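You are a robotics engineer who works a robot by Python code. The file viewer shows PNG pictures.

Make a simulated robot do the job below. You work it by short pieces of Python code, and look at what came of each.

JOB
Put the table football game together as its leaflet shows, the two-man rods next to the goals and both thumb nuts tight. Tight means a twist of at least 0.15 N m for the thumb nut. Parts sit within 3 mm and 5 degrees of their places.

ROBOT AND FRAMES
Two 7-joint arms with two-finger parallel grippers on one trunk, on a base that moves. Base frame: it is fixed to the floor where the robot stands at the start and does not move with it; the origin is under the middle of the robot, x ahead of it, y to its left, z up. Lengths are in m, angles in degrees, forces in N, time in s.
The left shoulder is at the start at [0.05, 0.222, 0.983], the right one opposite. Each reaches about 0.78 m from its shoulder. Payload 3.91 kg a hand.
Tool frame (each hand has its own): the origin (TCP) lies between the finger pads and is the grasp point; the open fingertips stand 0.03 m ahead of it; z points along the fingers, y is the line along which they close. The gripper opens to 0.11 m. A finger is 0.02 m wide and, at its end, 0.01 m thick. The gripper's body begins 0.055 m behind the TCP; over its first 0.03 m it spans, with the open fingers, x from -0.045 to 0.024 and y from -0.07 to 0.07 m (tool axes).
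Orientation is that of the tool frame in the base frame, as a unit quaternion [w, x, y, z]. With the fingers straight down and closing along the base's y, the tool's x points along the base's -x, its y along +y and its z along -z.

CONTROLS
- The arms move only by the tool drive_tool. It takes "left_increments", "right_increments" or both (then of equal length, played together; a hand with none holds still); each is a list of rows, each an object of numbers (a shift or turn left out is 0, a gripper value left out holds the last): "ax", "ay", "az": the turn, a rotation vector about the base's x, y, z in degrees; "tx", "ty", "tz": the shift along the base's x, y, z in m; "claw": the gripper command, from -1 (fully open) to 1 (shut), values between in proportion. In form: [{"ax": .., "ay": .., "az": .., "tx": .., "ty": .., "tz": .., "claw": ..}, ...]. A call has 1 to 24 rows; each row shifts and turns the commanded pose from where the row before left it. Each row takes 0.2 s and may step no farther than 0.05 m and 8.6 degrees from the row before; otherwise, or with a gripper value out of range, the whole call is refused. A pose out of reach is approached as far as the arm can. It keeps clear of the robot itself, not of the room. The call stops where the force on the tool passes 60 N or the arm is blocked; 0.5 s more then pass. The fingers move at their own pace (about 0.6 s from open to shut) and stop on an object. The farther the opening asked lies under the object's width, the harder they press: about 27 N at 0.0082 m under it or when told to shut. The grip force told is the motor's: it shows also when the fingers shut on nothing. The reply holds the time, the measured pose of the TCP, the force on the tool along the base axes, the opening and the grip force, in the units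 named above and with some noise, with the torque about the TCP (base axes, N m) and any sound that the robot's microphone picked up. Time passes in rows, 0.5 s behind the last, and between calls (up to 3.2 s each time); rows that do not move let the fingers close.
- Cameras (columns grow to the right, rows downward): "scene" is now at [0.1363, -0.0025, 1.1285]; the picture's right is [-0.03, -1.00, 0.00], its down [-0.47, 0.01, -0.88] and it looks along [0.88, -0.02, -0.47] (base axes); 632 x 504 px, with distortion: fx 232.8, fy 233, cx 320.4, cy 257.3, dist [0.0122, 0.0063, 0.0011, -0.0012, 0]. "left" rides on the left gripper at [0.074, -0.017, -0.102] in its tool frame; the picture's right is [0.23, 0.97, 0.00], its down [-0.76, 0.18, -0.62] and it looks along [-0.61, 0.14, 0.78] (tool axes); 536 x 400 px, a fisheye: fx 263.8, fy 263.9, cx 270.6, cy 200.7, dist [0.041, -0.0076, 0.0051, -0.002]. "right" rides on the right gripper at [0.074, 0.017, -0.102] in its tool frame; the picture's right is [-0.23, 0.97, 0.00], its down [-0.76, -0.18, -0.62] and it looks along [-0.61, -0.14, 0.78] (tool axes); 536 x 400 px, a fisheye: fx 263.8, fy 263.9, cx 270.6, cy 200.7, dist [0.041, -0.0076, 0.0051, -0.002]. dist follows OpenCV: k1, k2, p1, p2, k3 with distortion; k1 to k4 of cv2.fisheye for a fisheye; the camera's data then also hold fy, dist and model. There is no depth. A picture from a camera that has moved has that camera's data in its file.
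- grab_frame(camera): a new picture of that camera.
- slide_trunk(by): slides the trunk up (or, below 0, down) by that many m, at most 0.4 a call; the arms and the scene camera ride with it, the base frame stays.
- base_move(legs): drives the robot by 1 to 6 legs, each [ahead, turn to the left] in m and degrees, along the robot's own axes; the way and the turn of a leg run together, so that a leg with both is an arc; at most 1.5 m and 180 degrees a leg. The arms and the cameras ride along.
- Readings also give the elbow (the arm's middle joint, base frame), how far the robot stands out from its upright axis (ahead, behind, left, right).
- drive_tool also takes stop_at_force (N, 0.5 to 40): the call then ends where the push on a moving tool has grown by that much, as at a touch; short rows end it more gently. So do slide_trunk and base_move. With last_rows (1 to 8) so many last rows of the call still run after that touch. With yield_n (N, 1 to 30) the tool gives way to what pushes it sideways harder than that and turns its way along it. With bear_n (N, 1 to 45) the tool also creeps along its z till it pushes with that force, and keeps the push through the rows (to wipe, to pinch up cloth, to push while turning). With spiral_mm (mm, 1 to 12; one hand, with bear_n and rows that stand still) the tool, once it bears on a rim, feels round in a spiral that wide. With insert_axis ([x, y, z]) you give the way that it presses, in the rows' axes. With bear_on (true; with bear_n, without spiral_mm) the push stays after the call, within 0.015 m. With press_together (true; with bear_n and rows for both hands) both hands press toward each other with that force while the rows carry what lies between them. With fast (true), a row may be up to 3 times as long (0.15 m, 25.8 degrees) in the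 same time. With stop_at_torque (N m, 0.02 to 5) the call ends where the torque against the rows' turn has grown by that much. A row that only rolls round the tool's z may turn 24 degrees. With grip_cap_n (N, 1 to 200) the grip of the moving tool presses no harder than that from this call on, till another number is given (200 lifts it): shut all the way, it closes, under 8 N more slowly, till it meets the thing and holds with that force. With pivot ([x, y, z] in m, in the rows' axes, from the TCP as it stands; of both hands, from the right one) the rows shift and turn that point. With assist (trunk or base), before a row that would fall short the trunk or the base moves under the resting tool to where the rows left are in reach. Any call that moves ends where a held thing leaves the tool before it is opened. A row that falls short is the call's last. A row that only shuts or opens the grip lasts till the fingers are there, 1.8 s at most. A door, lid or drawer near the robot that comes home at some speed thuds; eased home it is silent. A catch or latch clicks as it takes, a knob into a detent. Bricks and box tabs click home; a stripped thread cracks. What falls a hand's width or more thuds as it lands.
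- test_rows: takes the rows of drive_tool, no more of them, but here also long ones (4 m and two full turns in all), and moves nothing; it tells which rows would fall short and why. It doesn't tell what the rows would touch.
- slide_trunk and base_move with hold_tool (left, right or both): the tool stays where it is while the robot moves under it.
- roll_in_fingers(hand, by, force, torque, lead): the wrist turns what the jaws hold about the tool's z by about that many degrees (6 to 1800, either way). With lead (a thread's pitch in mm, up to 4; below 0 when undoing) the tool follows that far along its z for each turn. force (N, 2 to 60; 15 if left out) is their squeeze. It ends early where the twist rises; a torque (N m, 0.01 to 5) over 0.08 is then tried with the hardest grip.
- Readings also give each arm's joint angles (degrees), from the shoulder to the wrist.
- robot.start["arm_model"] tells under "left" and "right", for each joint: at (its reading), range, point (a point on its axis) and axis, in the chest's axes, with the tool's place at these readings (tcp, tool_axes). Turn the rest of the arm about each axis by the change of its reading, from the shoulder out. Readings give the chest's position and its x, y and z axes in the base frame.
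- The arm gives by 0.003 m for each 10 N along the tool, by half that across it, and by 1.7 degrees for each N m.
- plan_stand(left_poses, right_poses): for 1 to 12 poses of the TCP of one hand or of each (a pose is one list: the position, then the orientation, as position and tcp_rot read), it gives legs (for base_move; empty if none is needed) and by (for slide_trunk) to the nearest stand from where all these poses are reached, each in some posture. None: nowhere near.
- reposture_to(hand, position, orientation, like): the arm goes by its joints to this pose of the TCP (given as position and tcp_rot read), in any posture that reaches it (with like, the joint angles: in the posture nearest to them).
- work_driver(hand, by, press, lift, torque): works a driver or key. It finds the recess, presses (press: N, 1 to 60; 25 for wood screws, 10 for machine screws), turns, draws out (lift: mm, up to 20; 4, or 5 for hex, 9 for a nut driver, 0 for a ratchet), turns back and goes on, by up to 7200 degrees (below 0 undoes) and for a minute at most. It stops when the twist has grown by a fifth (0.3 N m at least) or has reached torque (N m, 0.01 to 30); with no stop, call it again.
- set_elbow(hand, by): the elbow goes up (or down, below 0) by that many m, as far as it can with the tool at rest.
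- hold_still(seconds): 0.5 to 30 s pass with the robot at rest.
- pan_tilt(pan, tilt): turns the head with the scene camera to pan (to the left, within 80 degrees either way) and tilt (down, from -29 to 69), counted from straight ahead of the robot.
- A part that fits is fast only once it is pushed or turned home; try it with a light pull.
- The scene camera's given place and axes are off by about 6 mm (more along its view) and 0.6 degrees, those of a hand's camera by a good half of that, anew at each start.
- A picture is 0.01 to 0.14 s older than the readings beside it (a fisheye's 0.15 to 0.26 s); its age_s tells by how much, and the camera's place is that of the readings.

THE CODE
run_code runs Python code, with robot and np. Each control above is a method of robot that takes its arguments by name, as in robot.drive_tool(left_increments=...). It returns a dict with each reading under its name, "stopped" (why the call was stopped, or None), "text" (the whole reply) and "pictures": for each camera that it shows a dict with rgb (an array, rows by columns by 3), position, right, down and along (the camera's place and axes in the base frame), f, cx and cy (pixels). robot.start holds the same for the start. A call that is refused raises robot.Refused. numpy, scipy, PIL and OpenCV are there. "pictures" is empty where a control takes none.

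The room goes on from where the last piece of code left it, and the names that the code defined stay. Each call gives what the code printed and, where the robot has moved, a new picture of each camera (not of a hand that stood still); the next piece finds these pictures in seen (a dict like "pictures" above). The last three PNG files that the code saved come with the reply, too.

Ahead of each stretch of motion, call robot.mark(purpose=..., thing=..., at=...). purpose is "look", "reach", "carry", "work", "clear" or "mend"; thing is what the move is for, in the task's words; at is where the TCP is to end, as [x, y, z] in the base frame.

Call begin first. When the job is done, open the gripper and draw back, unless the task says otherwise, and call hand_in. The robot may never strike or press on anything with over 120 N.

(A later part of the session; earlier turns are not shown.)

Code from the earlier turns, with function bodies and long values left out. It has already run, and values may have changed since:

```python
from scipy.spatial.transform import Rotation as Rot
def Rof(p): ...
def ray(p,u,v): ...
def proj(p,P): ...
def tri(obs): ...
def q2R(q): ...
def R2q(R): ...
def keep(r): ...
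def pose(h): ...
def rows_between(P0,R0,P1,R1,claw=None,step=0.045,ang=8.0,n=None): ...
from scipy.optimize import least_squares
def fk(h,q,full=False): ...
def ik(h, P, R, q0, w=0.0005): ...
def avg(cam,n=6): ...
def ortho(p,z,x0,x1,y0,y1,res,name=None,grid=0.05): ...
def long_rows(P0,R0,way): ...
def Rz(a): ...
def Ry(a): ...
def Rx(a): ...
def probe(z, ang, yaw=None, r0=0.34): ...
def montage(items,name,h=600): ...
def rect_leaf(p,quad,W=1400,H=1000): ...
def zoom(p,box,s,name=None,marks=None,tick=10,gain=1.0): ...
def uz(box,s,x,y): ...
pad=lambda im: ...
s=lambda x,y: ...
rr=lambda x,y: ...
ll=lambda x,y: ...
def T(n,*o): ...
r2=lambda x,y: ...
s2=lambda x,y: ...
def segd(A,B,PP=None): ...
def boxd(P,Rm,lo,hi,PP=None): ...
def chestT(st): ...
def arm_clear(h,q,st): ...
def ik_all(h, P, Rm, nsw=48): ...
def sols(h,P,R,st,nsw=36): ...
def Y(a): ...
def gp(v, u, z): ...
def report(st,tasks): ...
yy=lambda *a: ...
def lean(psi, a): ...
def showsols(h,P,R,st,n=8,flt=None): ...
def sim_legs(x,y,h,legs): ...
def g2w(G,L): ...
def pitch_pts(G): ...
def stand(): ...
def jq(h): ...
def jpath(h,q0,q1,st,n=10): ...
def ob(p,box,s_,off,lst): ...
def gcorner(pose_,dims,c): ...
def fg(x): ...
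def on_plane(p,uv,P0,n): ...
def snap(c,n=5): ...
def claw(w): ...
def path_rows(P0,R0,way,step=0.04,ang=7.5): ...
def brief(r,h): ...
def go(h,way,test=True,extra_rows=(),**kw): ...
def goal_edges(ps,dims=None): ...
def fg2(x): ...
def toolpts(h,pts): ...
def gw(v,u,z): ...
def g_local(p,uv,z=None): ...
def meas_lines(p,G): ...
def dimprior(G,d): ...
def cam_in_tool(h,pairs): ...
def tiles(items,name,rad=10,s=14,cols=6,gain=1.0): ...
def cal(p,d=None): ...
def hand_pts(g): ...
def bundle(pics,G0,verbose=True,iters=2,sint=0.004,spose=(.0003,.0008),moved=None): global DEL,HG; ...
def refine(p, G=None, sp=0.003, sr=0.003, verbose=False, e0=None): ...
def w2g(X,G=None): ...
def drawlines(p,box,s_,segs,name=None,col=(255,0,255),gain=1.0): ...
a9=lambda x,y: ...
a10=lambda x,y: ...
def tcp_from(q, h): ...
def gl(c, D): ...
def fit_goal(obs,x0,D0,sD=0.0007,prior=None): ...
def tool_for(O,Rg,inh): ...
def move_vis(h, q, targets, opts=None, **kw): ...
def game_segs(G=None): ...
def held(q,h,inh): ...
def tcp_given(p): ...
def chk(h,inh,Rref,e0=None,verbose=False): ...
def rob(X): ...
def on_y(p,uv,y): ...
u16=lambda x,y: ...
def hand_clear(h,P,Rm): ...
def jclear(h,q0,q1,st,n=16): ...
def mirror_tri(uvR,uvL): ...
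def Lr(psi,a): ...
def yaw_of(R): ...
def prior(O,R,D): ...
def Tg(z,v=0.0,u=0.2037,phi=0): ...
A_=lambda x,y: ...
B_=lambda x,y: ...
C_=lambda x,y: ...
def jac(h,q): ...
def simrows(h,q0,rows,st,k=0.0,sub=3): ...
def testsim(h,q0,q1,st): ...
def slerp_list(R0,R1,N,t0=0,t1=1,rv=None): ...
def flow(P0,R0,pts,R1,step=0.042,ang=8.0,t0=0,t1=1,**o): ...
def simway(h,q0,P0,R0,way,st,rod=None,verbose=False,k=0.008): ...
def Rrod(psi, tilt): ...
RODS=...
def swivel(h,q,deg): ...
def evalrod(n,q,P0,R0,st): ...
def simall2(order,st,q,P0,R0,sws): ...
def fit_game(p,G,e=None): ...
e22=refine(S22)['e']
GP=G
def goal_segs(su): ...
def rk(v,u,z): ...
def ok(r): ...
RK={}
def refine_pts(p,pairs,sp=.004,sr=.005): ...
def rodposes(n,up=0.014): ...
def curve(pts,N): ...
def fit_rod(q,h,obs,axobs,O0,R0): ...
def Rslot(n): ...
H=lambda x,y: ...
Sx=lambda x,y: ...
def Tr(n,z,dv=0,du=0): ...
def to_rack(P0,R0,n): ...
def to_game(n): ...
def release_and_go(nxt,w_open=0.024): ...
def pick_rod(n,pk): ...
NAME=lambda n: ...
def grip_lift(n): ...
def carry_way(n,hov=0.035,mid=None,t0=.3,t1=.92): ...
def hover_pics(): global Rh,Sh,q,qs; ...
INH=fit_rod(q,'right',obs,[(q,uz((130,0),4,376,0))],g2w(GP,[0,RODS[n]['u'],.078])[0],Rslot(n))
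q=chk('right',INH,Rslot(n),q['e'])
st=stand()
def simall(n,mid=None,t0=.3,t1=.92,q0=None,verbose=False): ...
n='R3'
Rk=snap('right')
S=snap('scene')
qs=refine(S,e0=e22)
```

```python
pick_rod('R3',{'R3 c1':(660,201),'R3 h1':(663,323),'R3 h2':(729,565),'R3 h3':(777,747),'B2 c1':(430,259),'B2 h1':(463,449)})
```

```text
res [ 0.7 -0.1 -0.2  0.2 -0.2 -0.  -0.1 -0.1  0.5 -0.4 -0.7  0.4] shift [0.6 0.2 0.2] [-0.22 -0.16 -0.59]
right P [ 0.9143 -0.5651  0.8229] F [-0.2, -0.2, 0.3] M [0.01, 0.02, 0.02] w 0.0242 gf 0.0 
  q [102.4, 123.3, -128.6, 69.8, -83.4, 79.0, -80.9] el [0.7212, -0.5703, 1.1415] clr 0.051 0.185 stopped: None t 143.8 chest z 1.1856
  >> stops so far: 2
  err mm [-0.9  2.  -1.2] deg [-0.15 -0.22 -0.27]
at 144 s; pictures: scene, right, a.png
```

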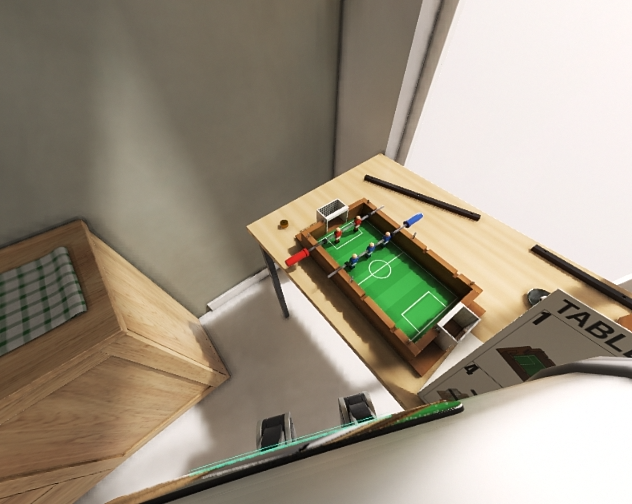

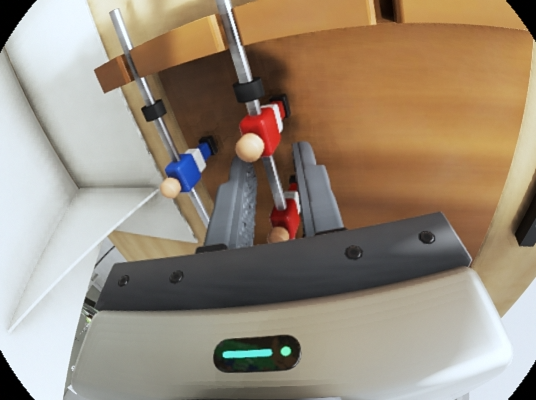

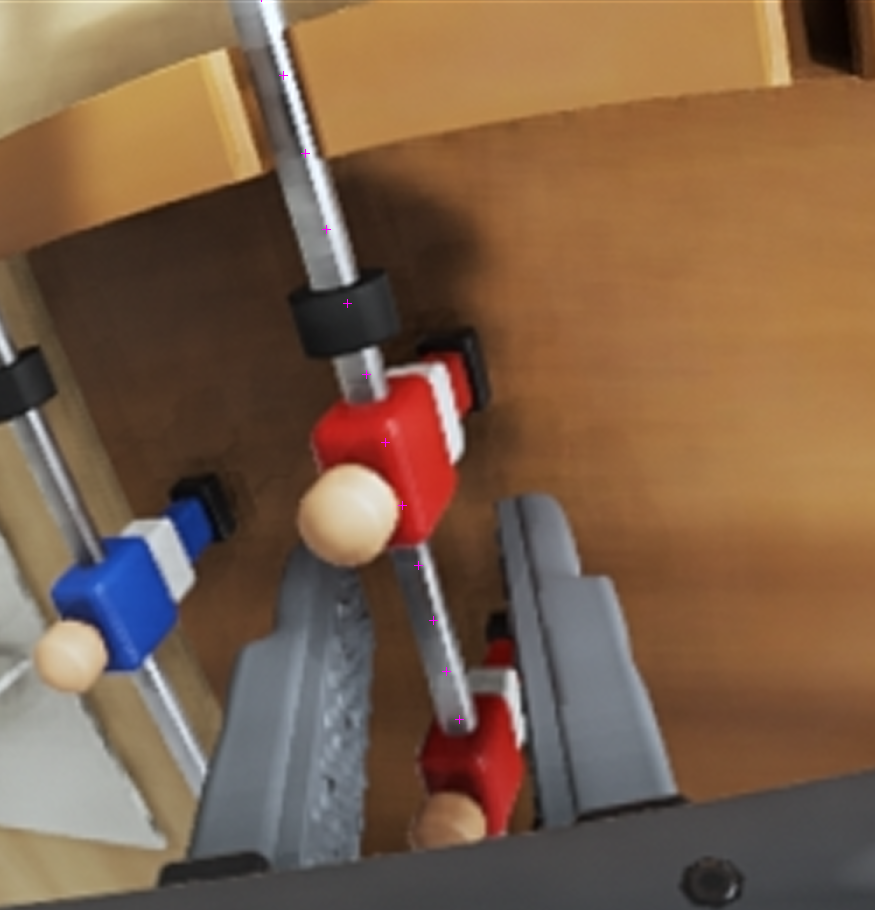

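```python
grip_lift(n)
seg=rodposes(n)[4]
for mid,t0,t1 in[(None,.3,.92),([rk(.22,-.40,.94),rk(.22,-.20,.96),np.array([.92,-.05,.95])],.25,.85)]:
    cw=carry_way(n,mid=mid,t0=t0,t1=t1);q4=simway('right',jq('right'),*pose('right'),cw,stand(),rod=seg)
    simway('right',q4,cw[-1][0],cw[-1][1],[(rodposes(n)[2],rodposes(n)[3],{})],stand(),rod=seg)
```

```text
right P [ 0.9161 -0.5657  0.8933] F [0.0, 0.0, -0.3] M [0.1, -0.04, -0.01] w 0.0049 gf 26.9 
  q [93.7, 127.3, -111.7, 77.1, -84.1, 88.7, -78.6] el [0.699, -0.5825, 1.1694] clr 0.078 0.163 stopped: None t 145.7 chest z 1.185
  >> stops so far: 2
rows 19 arm 0.042@18 hand 0.085 rod 0.031 jm 16(j4) dq 18 err 0.004 end [  78.   75. -109.  124. -122.   53.  126.]
rows 1 arm 0.030@0 hand 0.081 rod 0.186 jm 24(j4) dq 5 err 0.004 end [  74.   72. -110.  120. -127.   48.  129.]
rows 20 arm 0.042@19 hand 0.085 rod 0.032 jm 16(j4) dq 18 err 0.004 end [  78.   75. -109.  124. -122.   53.  126.]
rows 1 arm 0.030@0 hand 0.081 rod 0.186 jm 24(j4) dq 5 err 0.004 end [  74.   72. -110.  120. -127.   48.  129.]
at 146 s; pictures: scene, right
```

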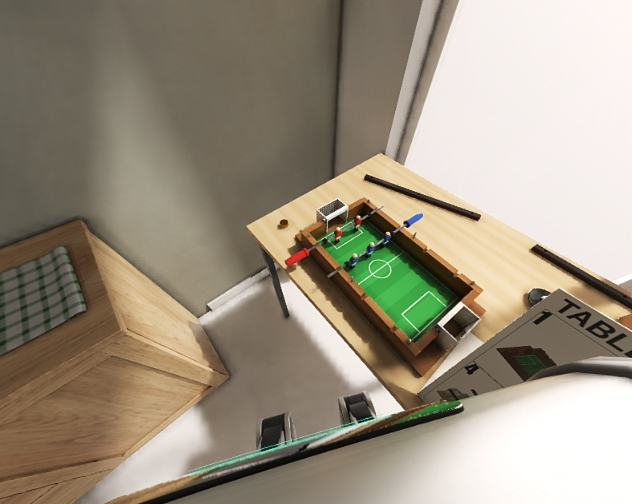

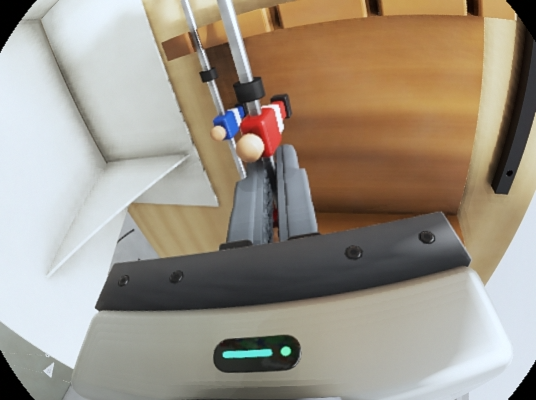

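```python
for mid,t0,t1 in[(None,.4,.97),([rk(.23,-.40,.94),rk(.24,-.20,.96),np.array([.93,-.03,.95])],.35,.92),([rk(.23,-.40,.94),rk(.24,-.20,.96),np.array([.93,-.02,.95])],.42,.95)]:
    cw=carry_way(n,mid=mid,t0=t0,t1=t1);q4=simway('right',jq('right'),*pose('right'),cw,stand(),rod=seg)
```

```text
rows 21 arm 0.042@20 hand 0.085 rod 0.035 jm 17(j4) dq 17 err 0.004 end [  77.   75. -108.  124. -122.   53.  126.]
rows 21 arm 0.042@20 hand 0.085 rod 0.060 jm 16(j4) dq 18 err 0.004 end [  79.   74. -110.  124. -122.   52.  126.]
rows 23 arm 0.042@22 hand 0.085 rod 0.064 jm 16(j4) dq 16 err 0.004 end [  79.   74. -110.  124. -122.   52.  126.]
at 146 s; pictures: none, as the robot has not moved
```

```python
cw=carry_way(n,mid=[rk(.23,-.40,.94),rk(.24,-.20,.96),np.array([.93,-.03,.95])],t0=.35,t1=.92)
ok(go('right',cw));hover_pics()
```

```text
right P [ 0.8073 -0.0735  0.8614] F [0.4, -0.9, -1.6] M [-0.01, -0.09, 0.0] w 0.0049 gf 27.1 
  q [83.9, 73.6, -115.4, 124.0, -121.8, 50.6, 126.6] el [0.8742, -0.3813, 1.165] clr 0.044 0.086 stopped: None t 150.3 chest z 1.1862
  >> stops so far: 2
  err mm [-2.7  0.8  1.4] deg [-0.12 -0.01  0.28]
refine n 71 rms 0.19 shift(world) mm [-1.3 -0.6  0.7] rot [-0.1   0.29  0.01]
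refine n 55 rms 0.24 shift(world) mm [ 1.1  4.  -1.6] rot [ 0.09 -0.04  0.01]
at 150 s; pictures: scene, right, a.png, b.png
```

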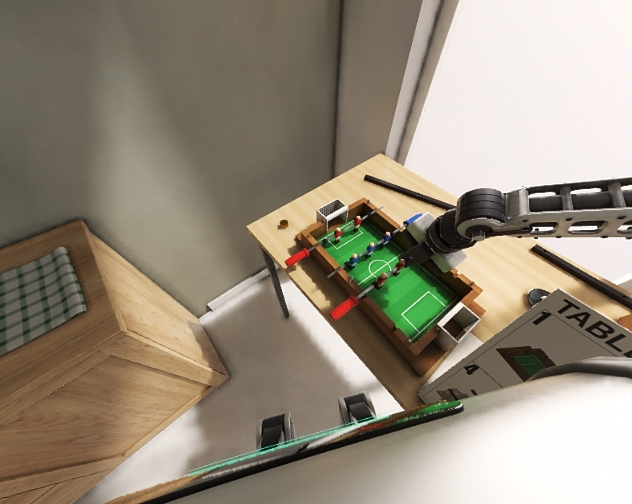

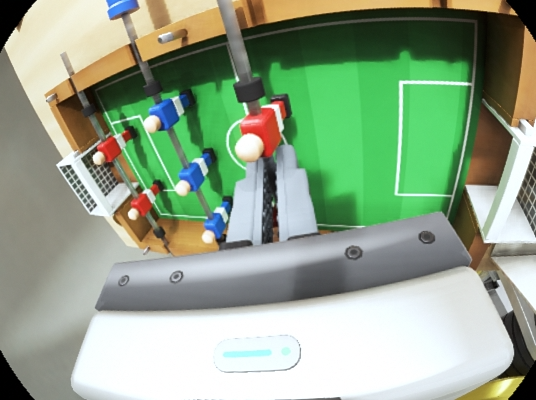

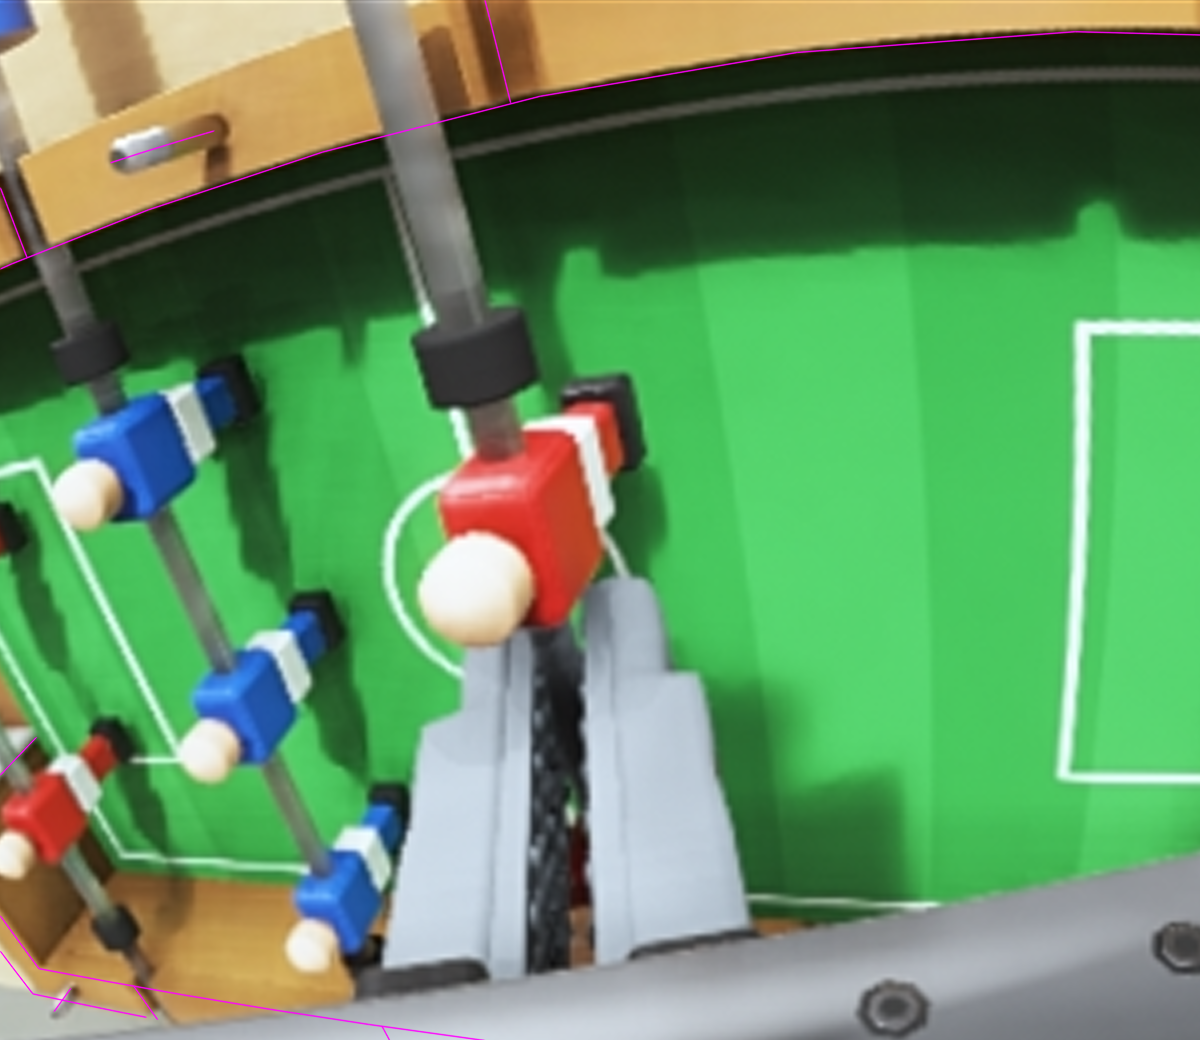

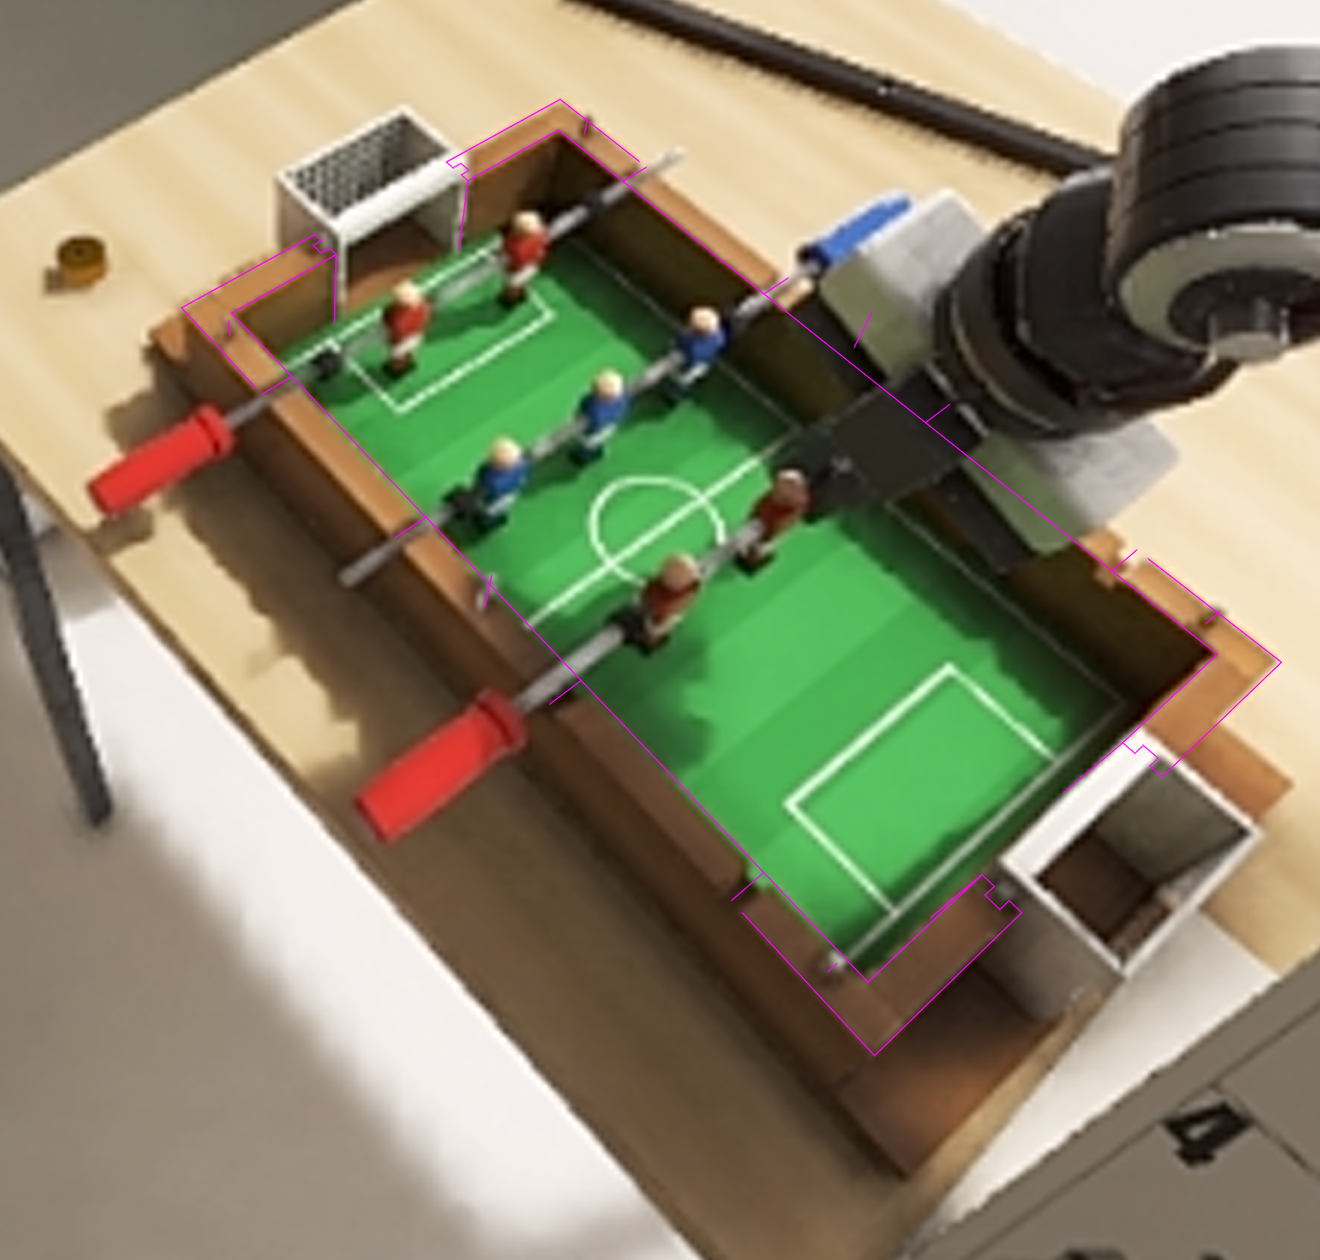

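```python
H=lambda x,y:uz((130,0),4,x,y);Sx=lambda x,y:uz((270,180),6,x,y)
obs=[(q,H(476,359),[.08,0,0],1.0),(q,H(476,590),[.058,0,.016],1.0),
(qs,Sx(790,487),[0,0,.016],1.0),(qs,Sx(680,574),[-.058,0,.016],1.0),(qs,Sx(634,628),[-.08,0,0],1.5),(qs,Sx(500,720),[-.138,0,0],1.5),(qs,Sx(374,818),[-.2,0,0],2.0)]
INH=fit_rod(q,'right',obs,[(q,H(379,0))],g2w(GP,[0,RODS[n]['u'],.078])[0],Rslot(n))
```

```text
res [ 0.4 -0.4  0.1  0.2 -0.2  0.1  0.1 -0.8 -0.8 -0.3  0.8 -0.3 -0.7  0.6 -0.1 -0.3 -0.4]
rod in game mm [ -7.6 -46.6  79.8] rot(own axes) [0.33 2.11 1.25] in tool [-31.5  -0.2  12.7] [ 0.9995 -0.0021  0.0326]
at 150 s; pictures: none, as the robot has not moved
```

```python
def fit_rod2(q,h,obs,axobs,O0,R0,sp=0.006):
    Pt,Rt=tcp_from(q,h)
    def f(x):
        R=Rot.from_rotvec(x[3:6])*R0;O=x[:3]
        res=[(proj(p,O+R.apply(X))[0]-uv)/sg for p,uv,X,sg in obs]
        for p,uv in axobs:
            d=ray(p,*uv);a=R.apply([1,0,0]);nn=np.cross(d,a);nn/=np.linalg.norm(nn);res.append([(O-p['position'])@nn/0.0003])
        a=Rt.inv().apply(R.apply([1,0,0]));o=Rt.inv().apply(O-Pt)
        res.append([a[1]/0.006,(o[1]-a[1]*o[0]/a[0])/0.0007,a[2]/sp])
        return np.concatenate(res)
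    s_=least_squares(f,np.r_[O0,0,0,0],x_scale=1e-3,loss='soft_l1',f_scale=2);x=s_.x
    R=Rot.from_rotvec(x[3:6])*R0;print('res',s_.fun.round(1))
    inh=(Rt.inv().apply(x[:3]-Pt),Rt.inv()*R)
    print('rod in game mm',(w2g(x[:3])*1e3).round(1),'rot(own axes)',(R0.inv()*R).as_rotvec(degrees=True).round(2),'in tool',(inh[0]*1e3).round(1),inh[1].apply([1,0,0]))
    return inh
INH2=fit_rod2(q,'right',obs,[(q,H(379,0))],g2w(GP,[0,RODS[n]['u'],.078])[0],Rslot(n))
Pt,Rt=tcp_from(q,'right');print('tool x in game',Rz(GP[3]).inv().apply(Rt.apply([1,0,0])),w2g(Pt))
def rodpts(inh):
    O,Rg=held(q,'right',inh);return [O+Rg.apply([x,0,0]) for x in (-.2,-.138,-.08,.08,.1,.12,.14)]+[O+Rg.apply([x,0,.016]) for x in(-.058,0,.058)]
zoom(qs,(310,230,430,330),10,'b.png',marks=proj(qs,rodpts(INH2)),gain=1.3);zoom(q,(170,0,330,200),6,'a.png',marks=proj(q,rodpts(INH2)))
```

```text
res [ 0.3 -1.1  0.2  0.7 -0.3  0.2 -0.3 -0.5 -1.  -0.2  0.4 -0.2 -1.   0.7 -0.3 -0.1 -0.   0.3]
rod in game mm [ -6.9 -46.6  79.2] rot(own axes) [0.01 0.45 0.64] in tool [-30.8   0.   13.2] [ 1.     -0.0007  0.0016]
tool x in game [ 0.9999  0.01   -0.0065] [ 0.024  -0.0503  0.0916]
at 150 s; pictures: b.png, a.png
```

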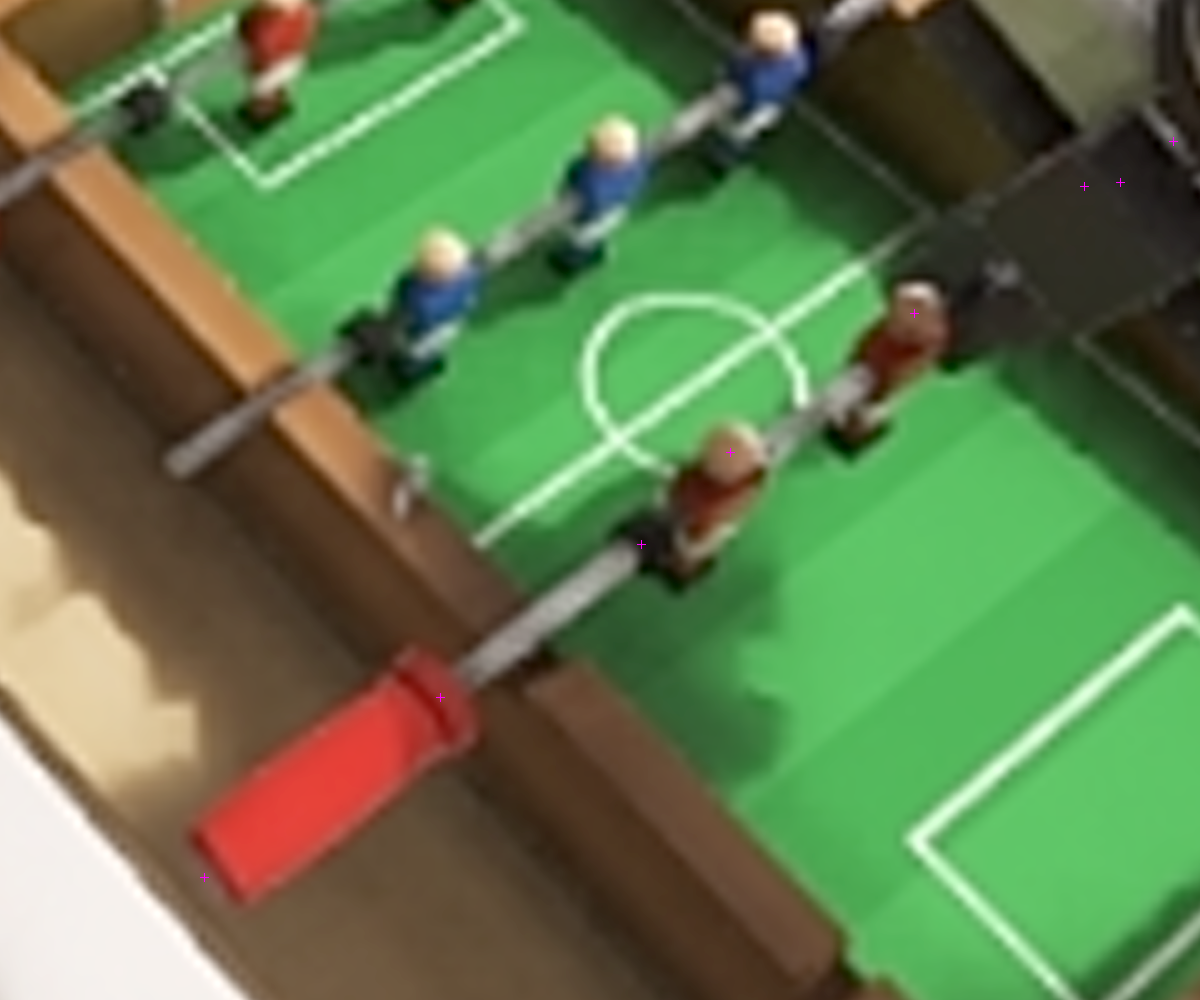

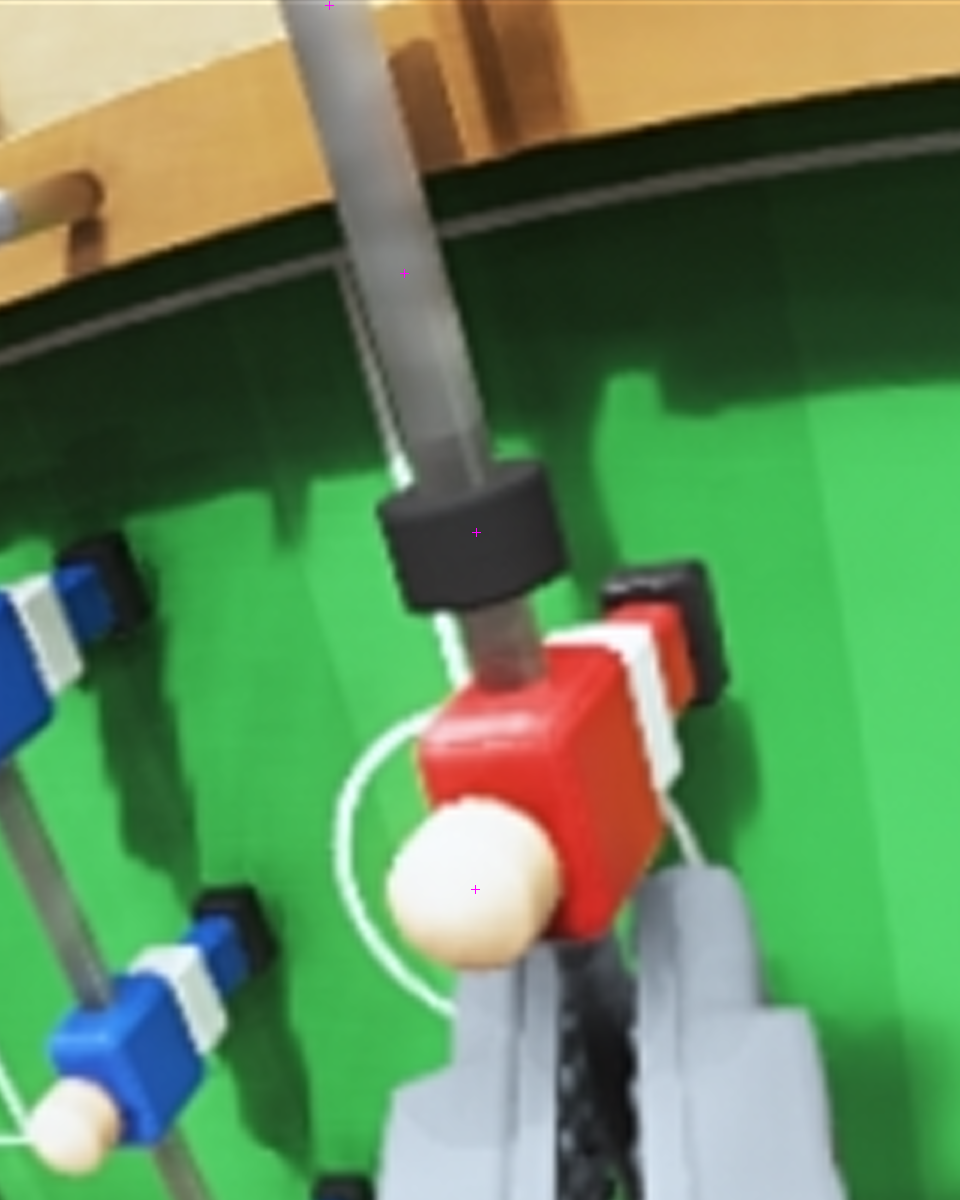

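```python
INH=INH2
ok(move_vis('right',q,[Tr(n,.068),Tr(n,.054)],[dict(n=2),dict(n=2)]))
q=chk('right',INH,Rslot(n),q['e'])
drawlines(q,(130,0,430,260),4,game_segs(),'a.png')
```

```text
right P [ 0.8149 -0.0761  0.8344] F [0.8, 0.8, -0.1] M [-0.07, -0.08, 0.01] w 0.0049 gf 27.2 
  q [80.2, 72.0, -115.9, 120.2, -124.9, 47.1, 127.7] el [0.8741, -0.3741, 1.1564] clr 0.038 0.084 stopped: None t 151.4 chest z 1.1861
  >> stops so far: 2
  err mm [ 0.8 -2.7 -2.1] deg [0.09 0.26 0.25]
held in game mm [  1.6 -45.   54.8] [ 0.   -0.03  0.17] n 53
at 151 s; pictures: scene, right, a.png
```

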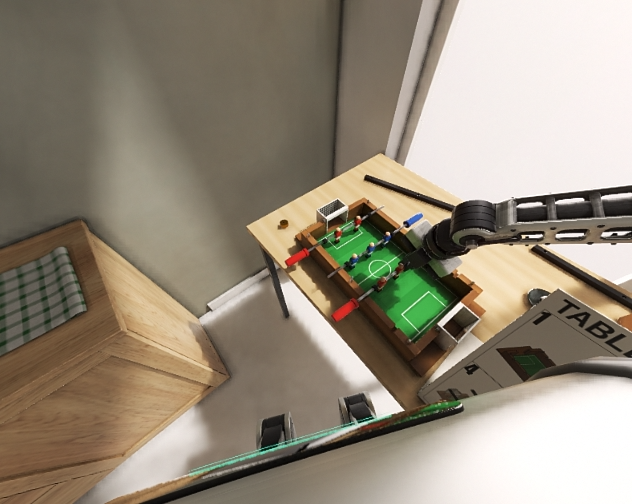

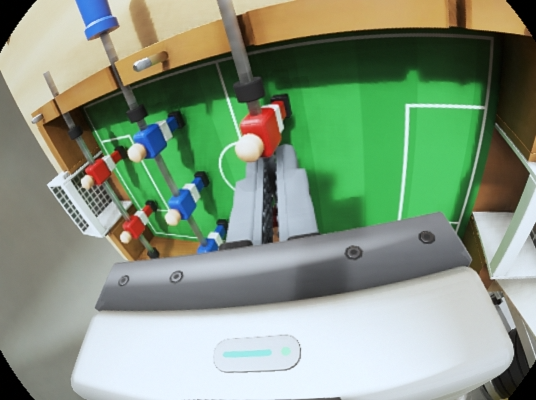

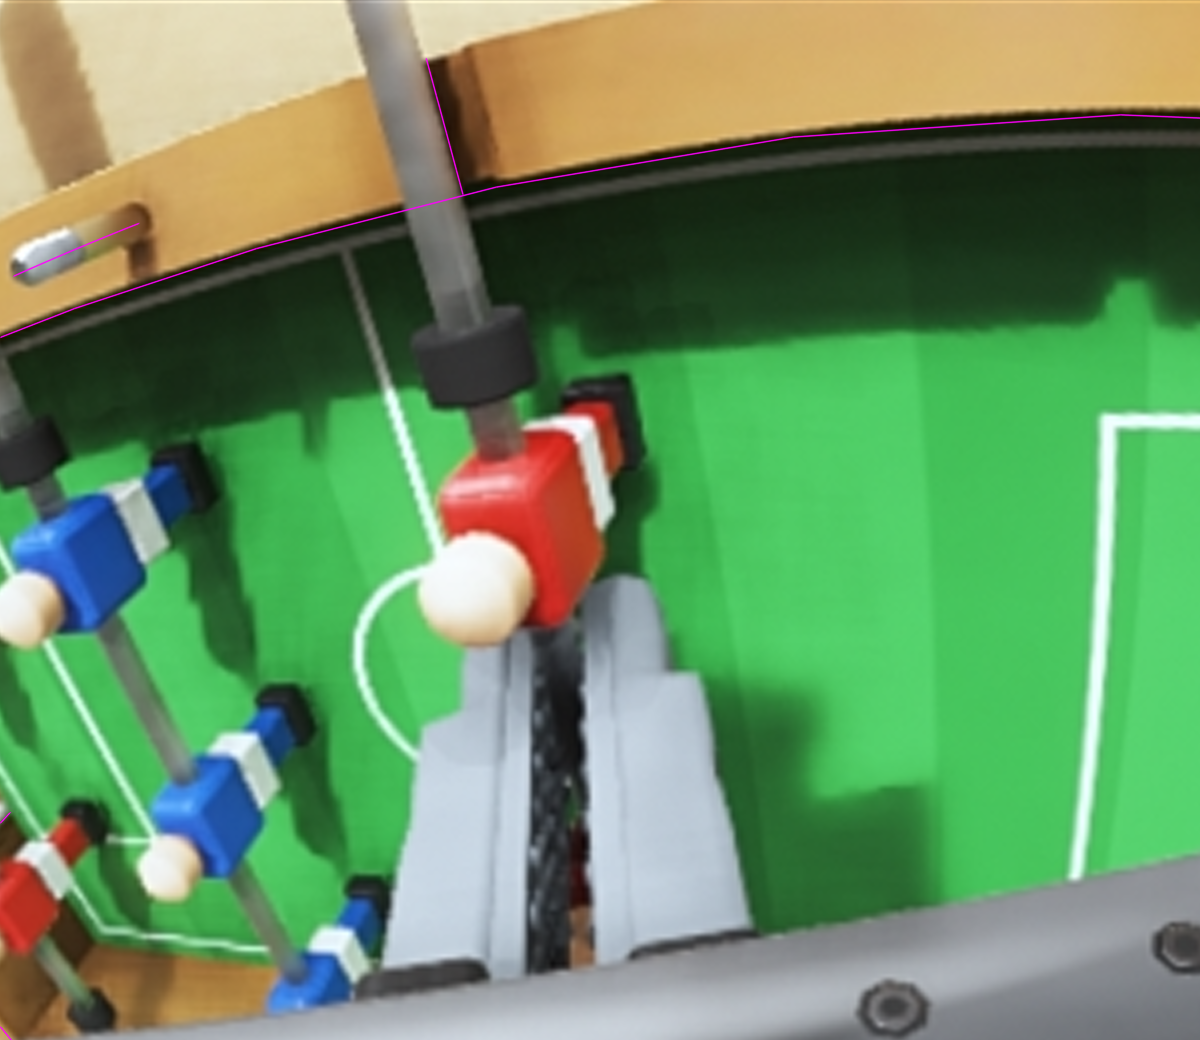

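```python
r=move_vis('right',q,[Tr(n,.048),Tr(n,.037)],[dict(n=3),dict(n=5)],stop_at_force=2.5)
q=chk('right',INH,Rslot(n),q['e'])
S=snap('scene');qs=refine(S,e0=e22);zoom(qs,(270,180,490,390),6,'b.png',gain=1.2)
```

```text
right P [ 0.8148 -0.0751  0.8235] F [0.1, -0.6, 1.1] M [0.0, -0.02, 0.09] w 0.0049 gf 27.4 
  q [78.2, 70.7, -115.8, 118.8, -126.8, 45.9, 129.5] el [0.8758, -0.3709, 1.1533] clr 0.035 0.084 stopped: stopped in row 8 (right hand): the force on the tool changed by as much as was asked; the commanded pose now lies on the row's line, as far along as the tool got t 153.4 chest z 1.1861
  >> stops so far: 2
  >> stopped in row 8 (right hand): the force on the tool changed by as much as was asked; the commanded pose now lies on the row's line, as far along as the tool got
  err mm [1.5 0.8 6.9] deg [ 0.01  0.03 -0.17]
held in game mm [  0.3 -44.8  41. ] [ 0.02  0.02 -0.24] n 48
at 153 s; pictures: scene, right, b.png
```

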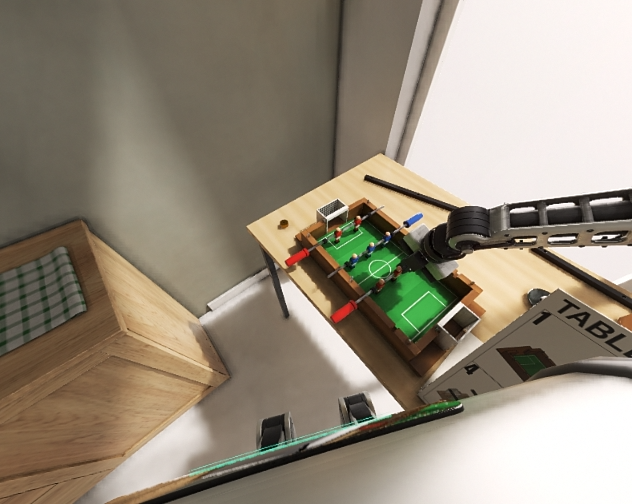

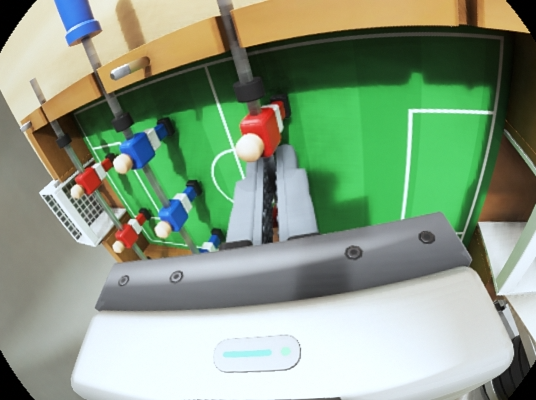

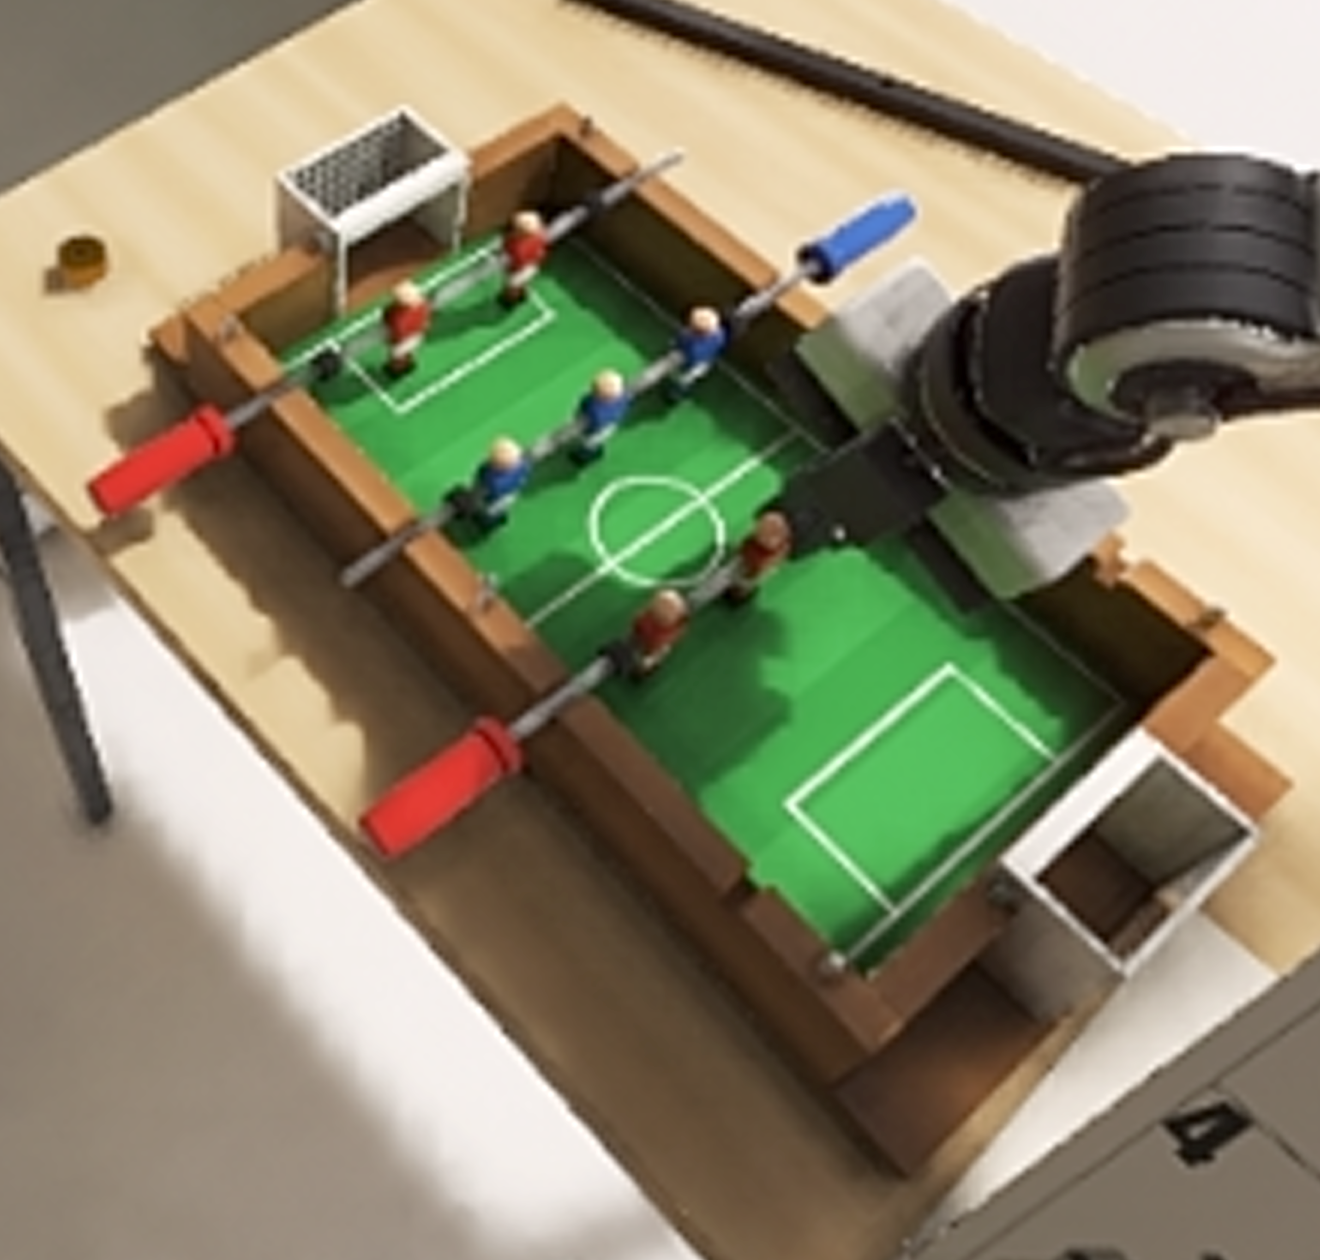

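```python
st=stand()
for tilt,s_ in[(-25,.005),(-25,-.005),(-20,.005),(-30,.005)]:
    RODS['B2']['tilt']=tilt;RODS['B2']['s']=s_
    print(tilt,s_);simall('B2')
```

```text
-25 0.005
rows 14 arm 0.062@0 hand 0.063 rod 9.000 jm 14(j4) dq 20 err 0.002 end [  90.  127. -115.   74.  -79.   91.  -83.]
rows 6 arm 0.045@3 hand 0.115 rod 9.000 jm 15(j2) dq 8 err 0.002 end [  85.  132. -114.   83.  -78.   88.  -80.]
rows 18 arm 0.060@17 hand 0.076 rod 0.095 jm 12(j6) dq 11 err 0.002 end [  75.   60. -104.  116.  -95.   90.  -56.]
rows 1 arm 0.050@0 hand 0.084 rod 0.098 jm 29(j6) dq 4 err 0.002 end [  71.   58. -105.  112.  -98.   86.  -57.]
-25 -0.005
rows 14 arm 0.062@0 hand 0.063 rod 9.000 jm 14(j4) dq 20 err 0.002 end [  90.  127. -115.   72.  -79.   91.  -85.]
rows 6 arm 0.043@3 hand 0.115 rod 9.000 jm 15(j2) dq 8 err 0.002 end [  86.  132. -114.   81.  -78.   88.  -82.]
rows 18 arm 0.062@17 hand 0.077 rod 0.095 jm 11(j6) dq 11 err 0.002 end [  75.   61. -103.  115.  -95.   91.  -58.]
rows 1 arm 0.052@0 hand 0.087 rod 0.098 jm 29(j6) dq 4 err 0.002 end [  71.   59. -105.  111.  -98.   86.  -59.]
-20 0.005
rows 14 arm 0.062@0 hand 0.063 rod 9.000 jm 13(j4) dq 19 err 0.002 end [  89.  132. -112.   81.  -82.   88.  -80.]
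rows 6 arm 0.036@3 hand 0.108 rod 9.000 jm 11(j2) dq 7 err 0.002 end [  86.  136. -112.   87.  -81.   85.  -79.]
rows 18 arm 0.054@17 hand 0.070 rod 0.095 jm 15(j6) dq 10 err 0.002 end [  74.   64. -103.  120.  -99.   87.  -56.]
rows 1 arm 0.042@0 hand 0.078 rod 0.098 jm 28(j4) dq 4 err 0.002 end [  70.   61. -105.  116. -102.   83.  -56.]
-30 0.005
rows 14 arm 0.062@0 hand 0.063 rod 9.000 jm 14(j4) dq 20 err 0.002 end [  91.  121. -119.   66.  -76.   94.  -86.]
rows 6 arm 0.053@3 hand 0.121 rod 9.000 jm 14(j3) dq 9 err 0.002 end [  85.  128. -116.   78.  -75.   91.  -82.]
rows 18 arm 0.067@17 hand 0.075 rod 0.095 jm 8(j6) dq 11 err 0.002 end [  75.   57. -105.  113.  -92.   93.  -57.]
rows 1 arm 0.056@0 hand 0.091 rod 0.098 jm 26(j6) dq 4 err 0.002 end [  71.   55. -106.  108.  -95.   89.  -58.]
at 153 s; pictures: none, as the robot has not moved
```

```python
RODS['B2']['tilt']=-27;RODS['B2']['s']=0.005
release_and_go('B2');n='B2'
Rk=snap('right');zoom(cal(Rk),(60,0,480,260),3.4,'a.png',marks=proj(cal(Rk),[v for k,v in RK.items() if k[:2] in('B2',)]))
S=snap('scene');qs=refine(S,e0=e22);zoom(qs,(270,180,490,390),6,'b.png',gain=1.2)
```

```text
right P [ 0.8106 -0.0934  0.8817] F [0.7, 0.0, 0.8] M [0.03, 0.02, 0.01] w 0.0238 gf 0.0 
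  q [83.8, 79.5, -111.9, 128.2, -119.9, 53.8, 123.8] el [0.8649, -0.4096, 1.1711] clr 0.044 0.076 stopped: None t 154.9 chest z 1.1861
  >> stops so far: 2
  err mm [-0.8 -0.2  1.1] deg [-0.01 -0.11 -0.02]
rows 14 arm 0.061@0 hand 0.063 rod 9.000 jm 14(j4) dq 20 err 0.002 end [  89.  124. -117.   71.  -77.   91.  -84.]
right P [ 0.8856 -0.5867  0.8881] F [-0.4, 0.5, 0.6] M [-0.02, 0.0, -0.03] w 0.0238 gf 0.0 
  q [92.6, 126.0, -115.7, 71.5, -80.2, 94.0, -83.4] el [0.706, -0.5822, 1.1676] clr 0.075 0.149 stopped: None t 158.3 chest z 1.1826
  >> stops so far: 2
  err mm [-1.7  0.2 -1.7] deg [ 0.22  0.04 -0.33]
at 158 s; pictures: scene, right, a.png, b.png
```

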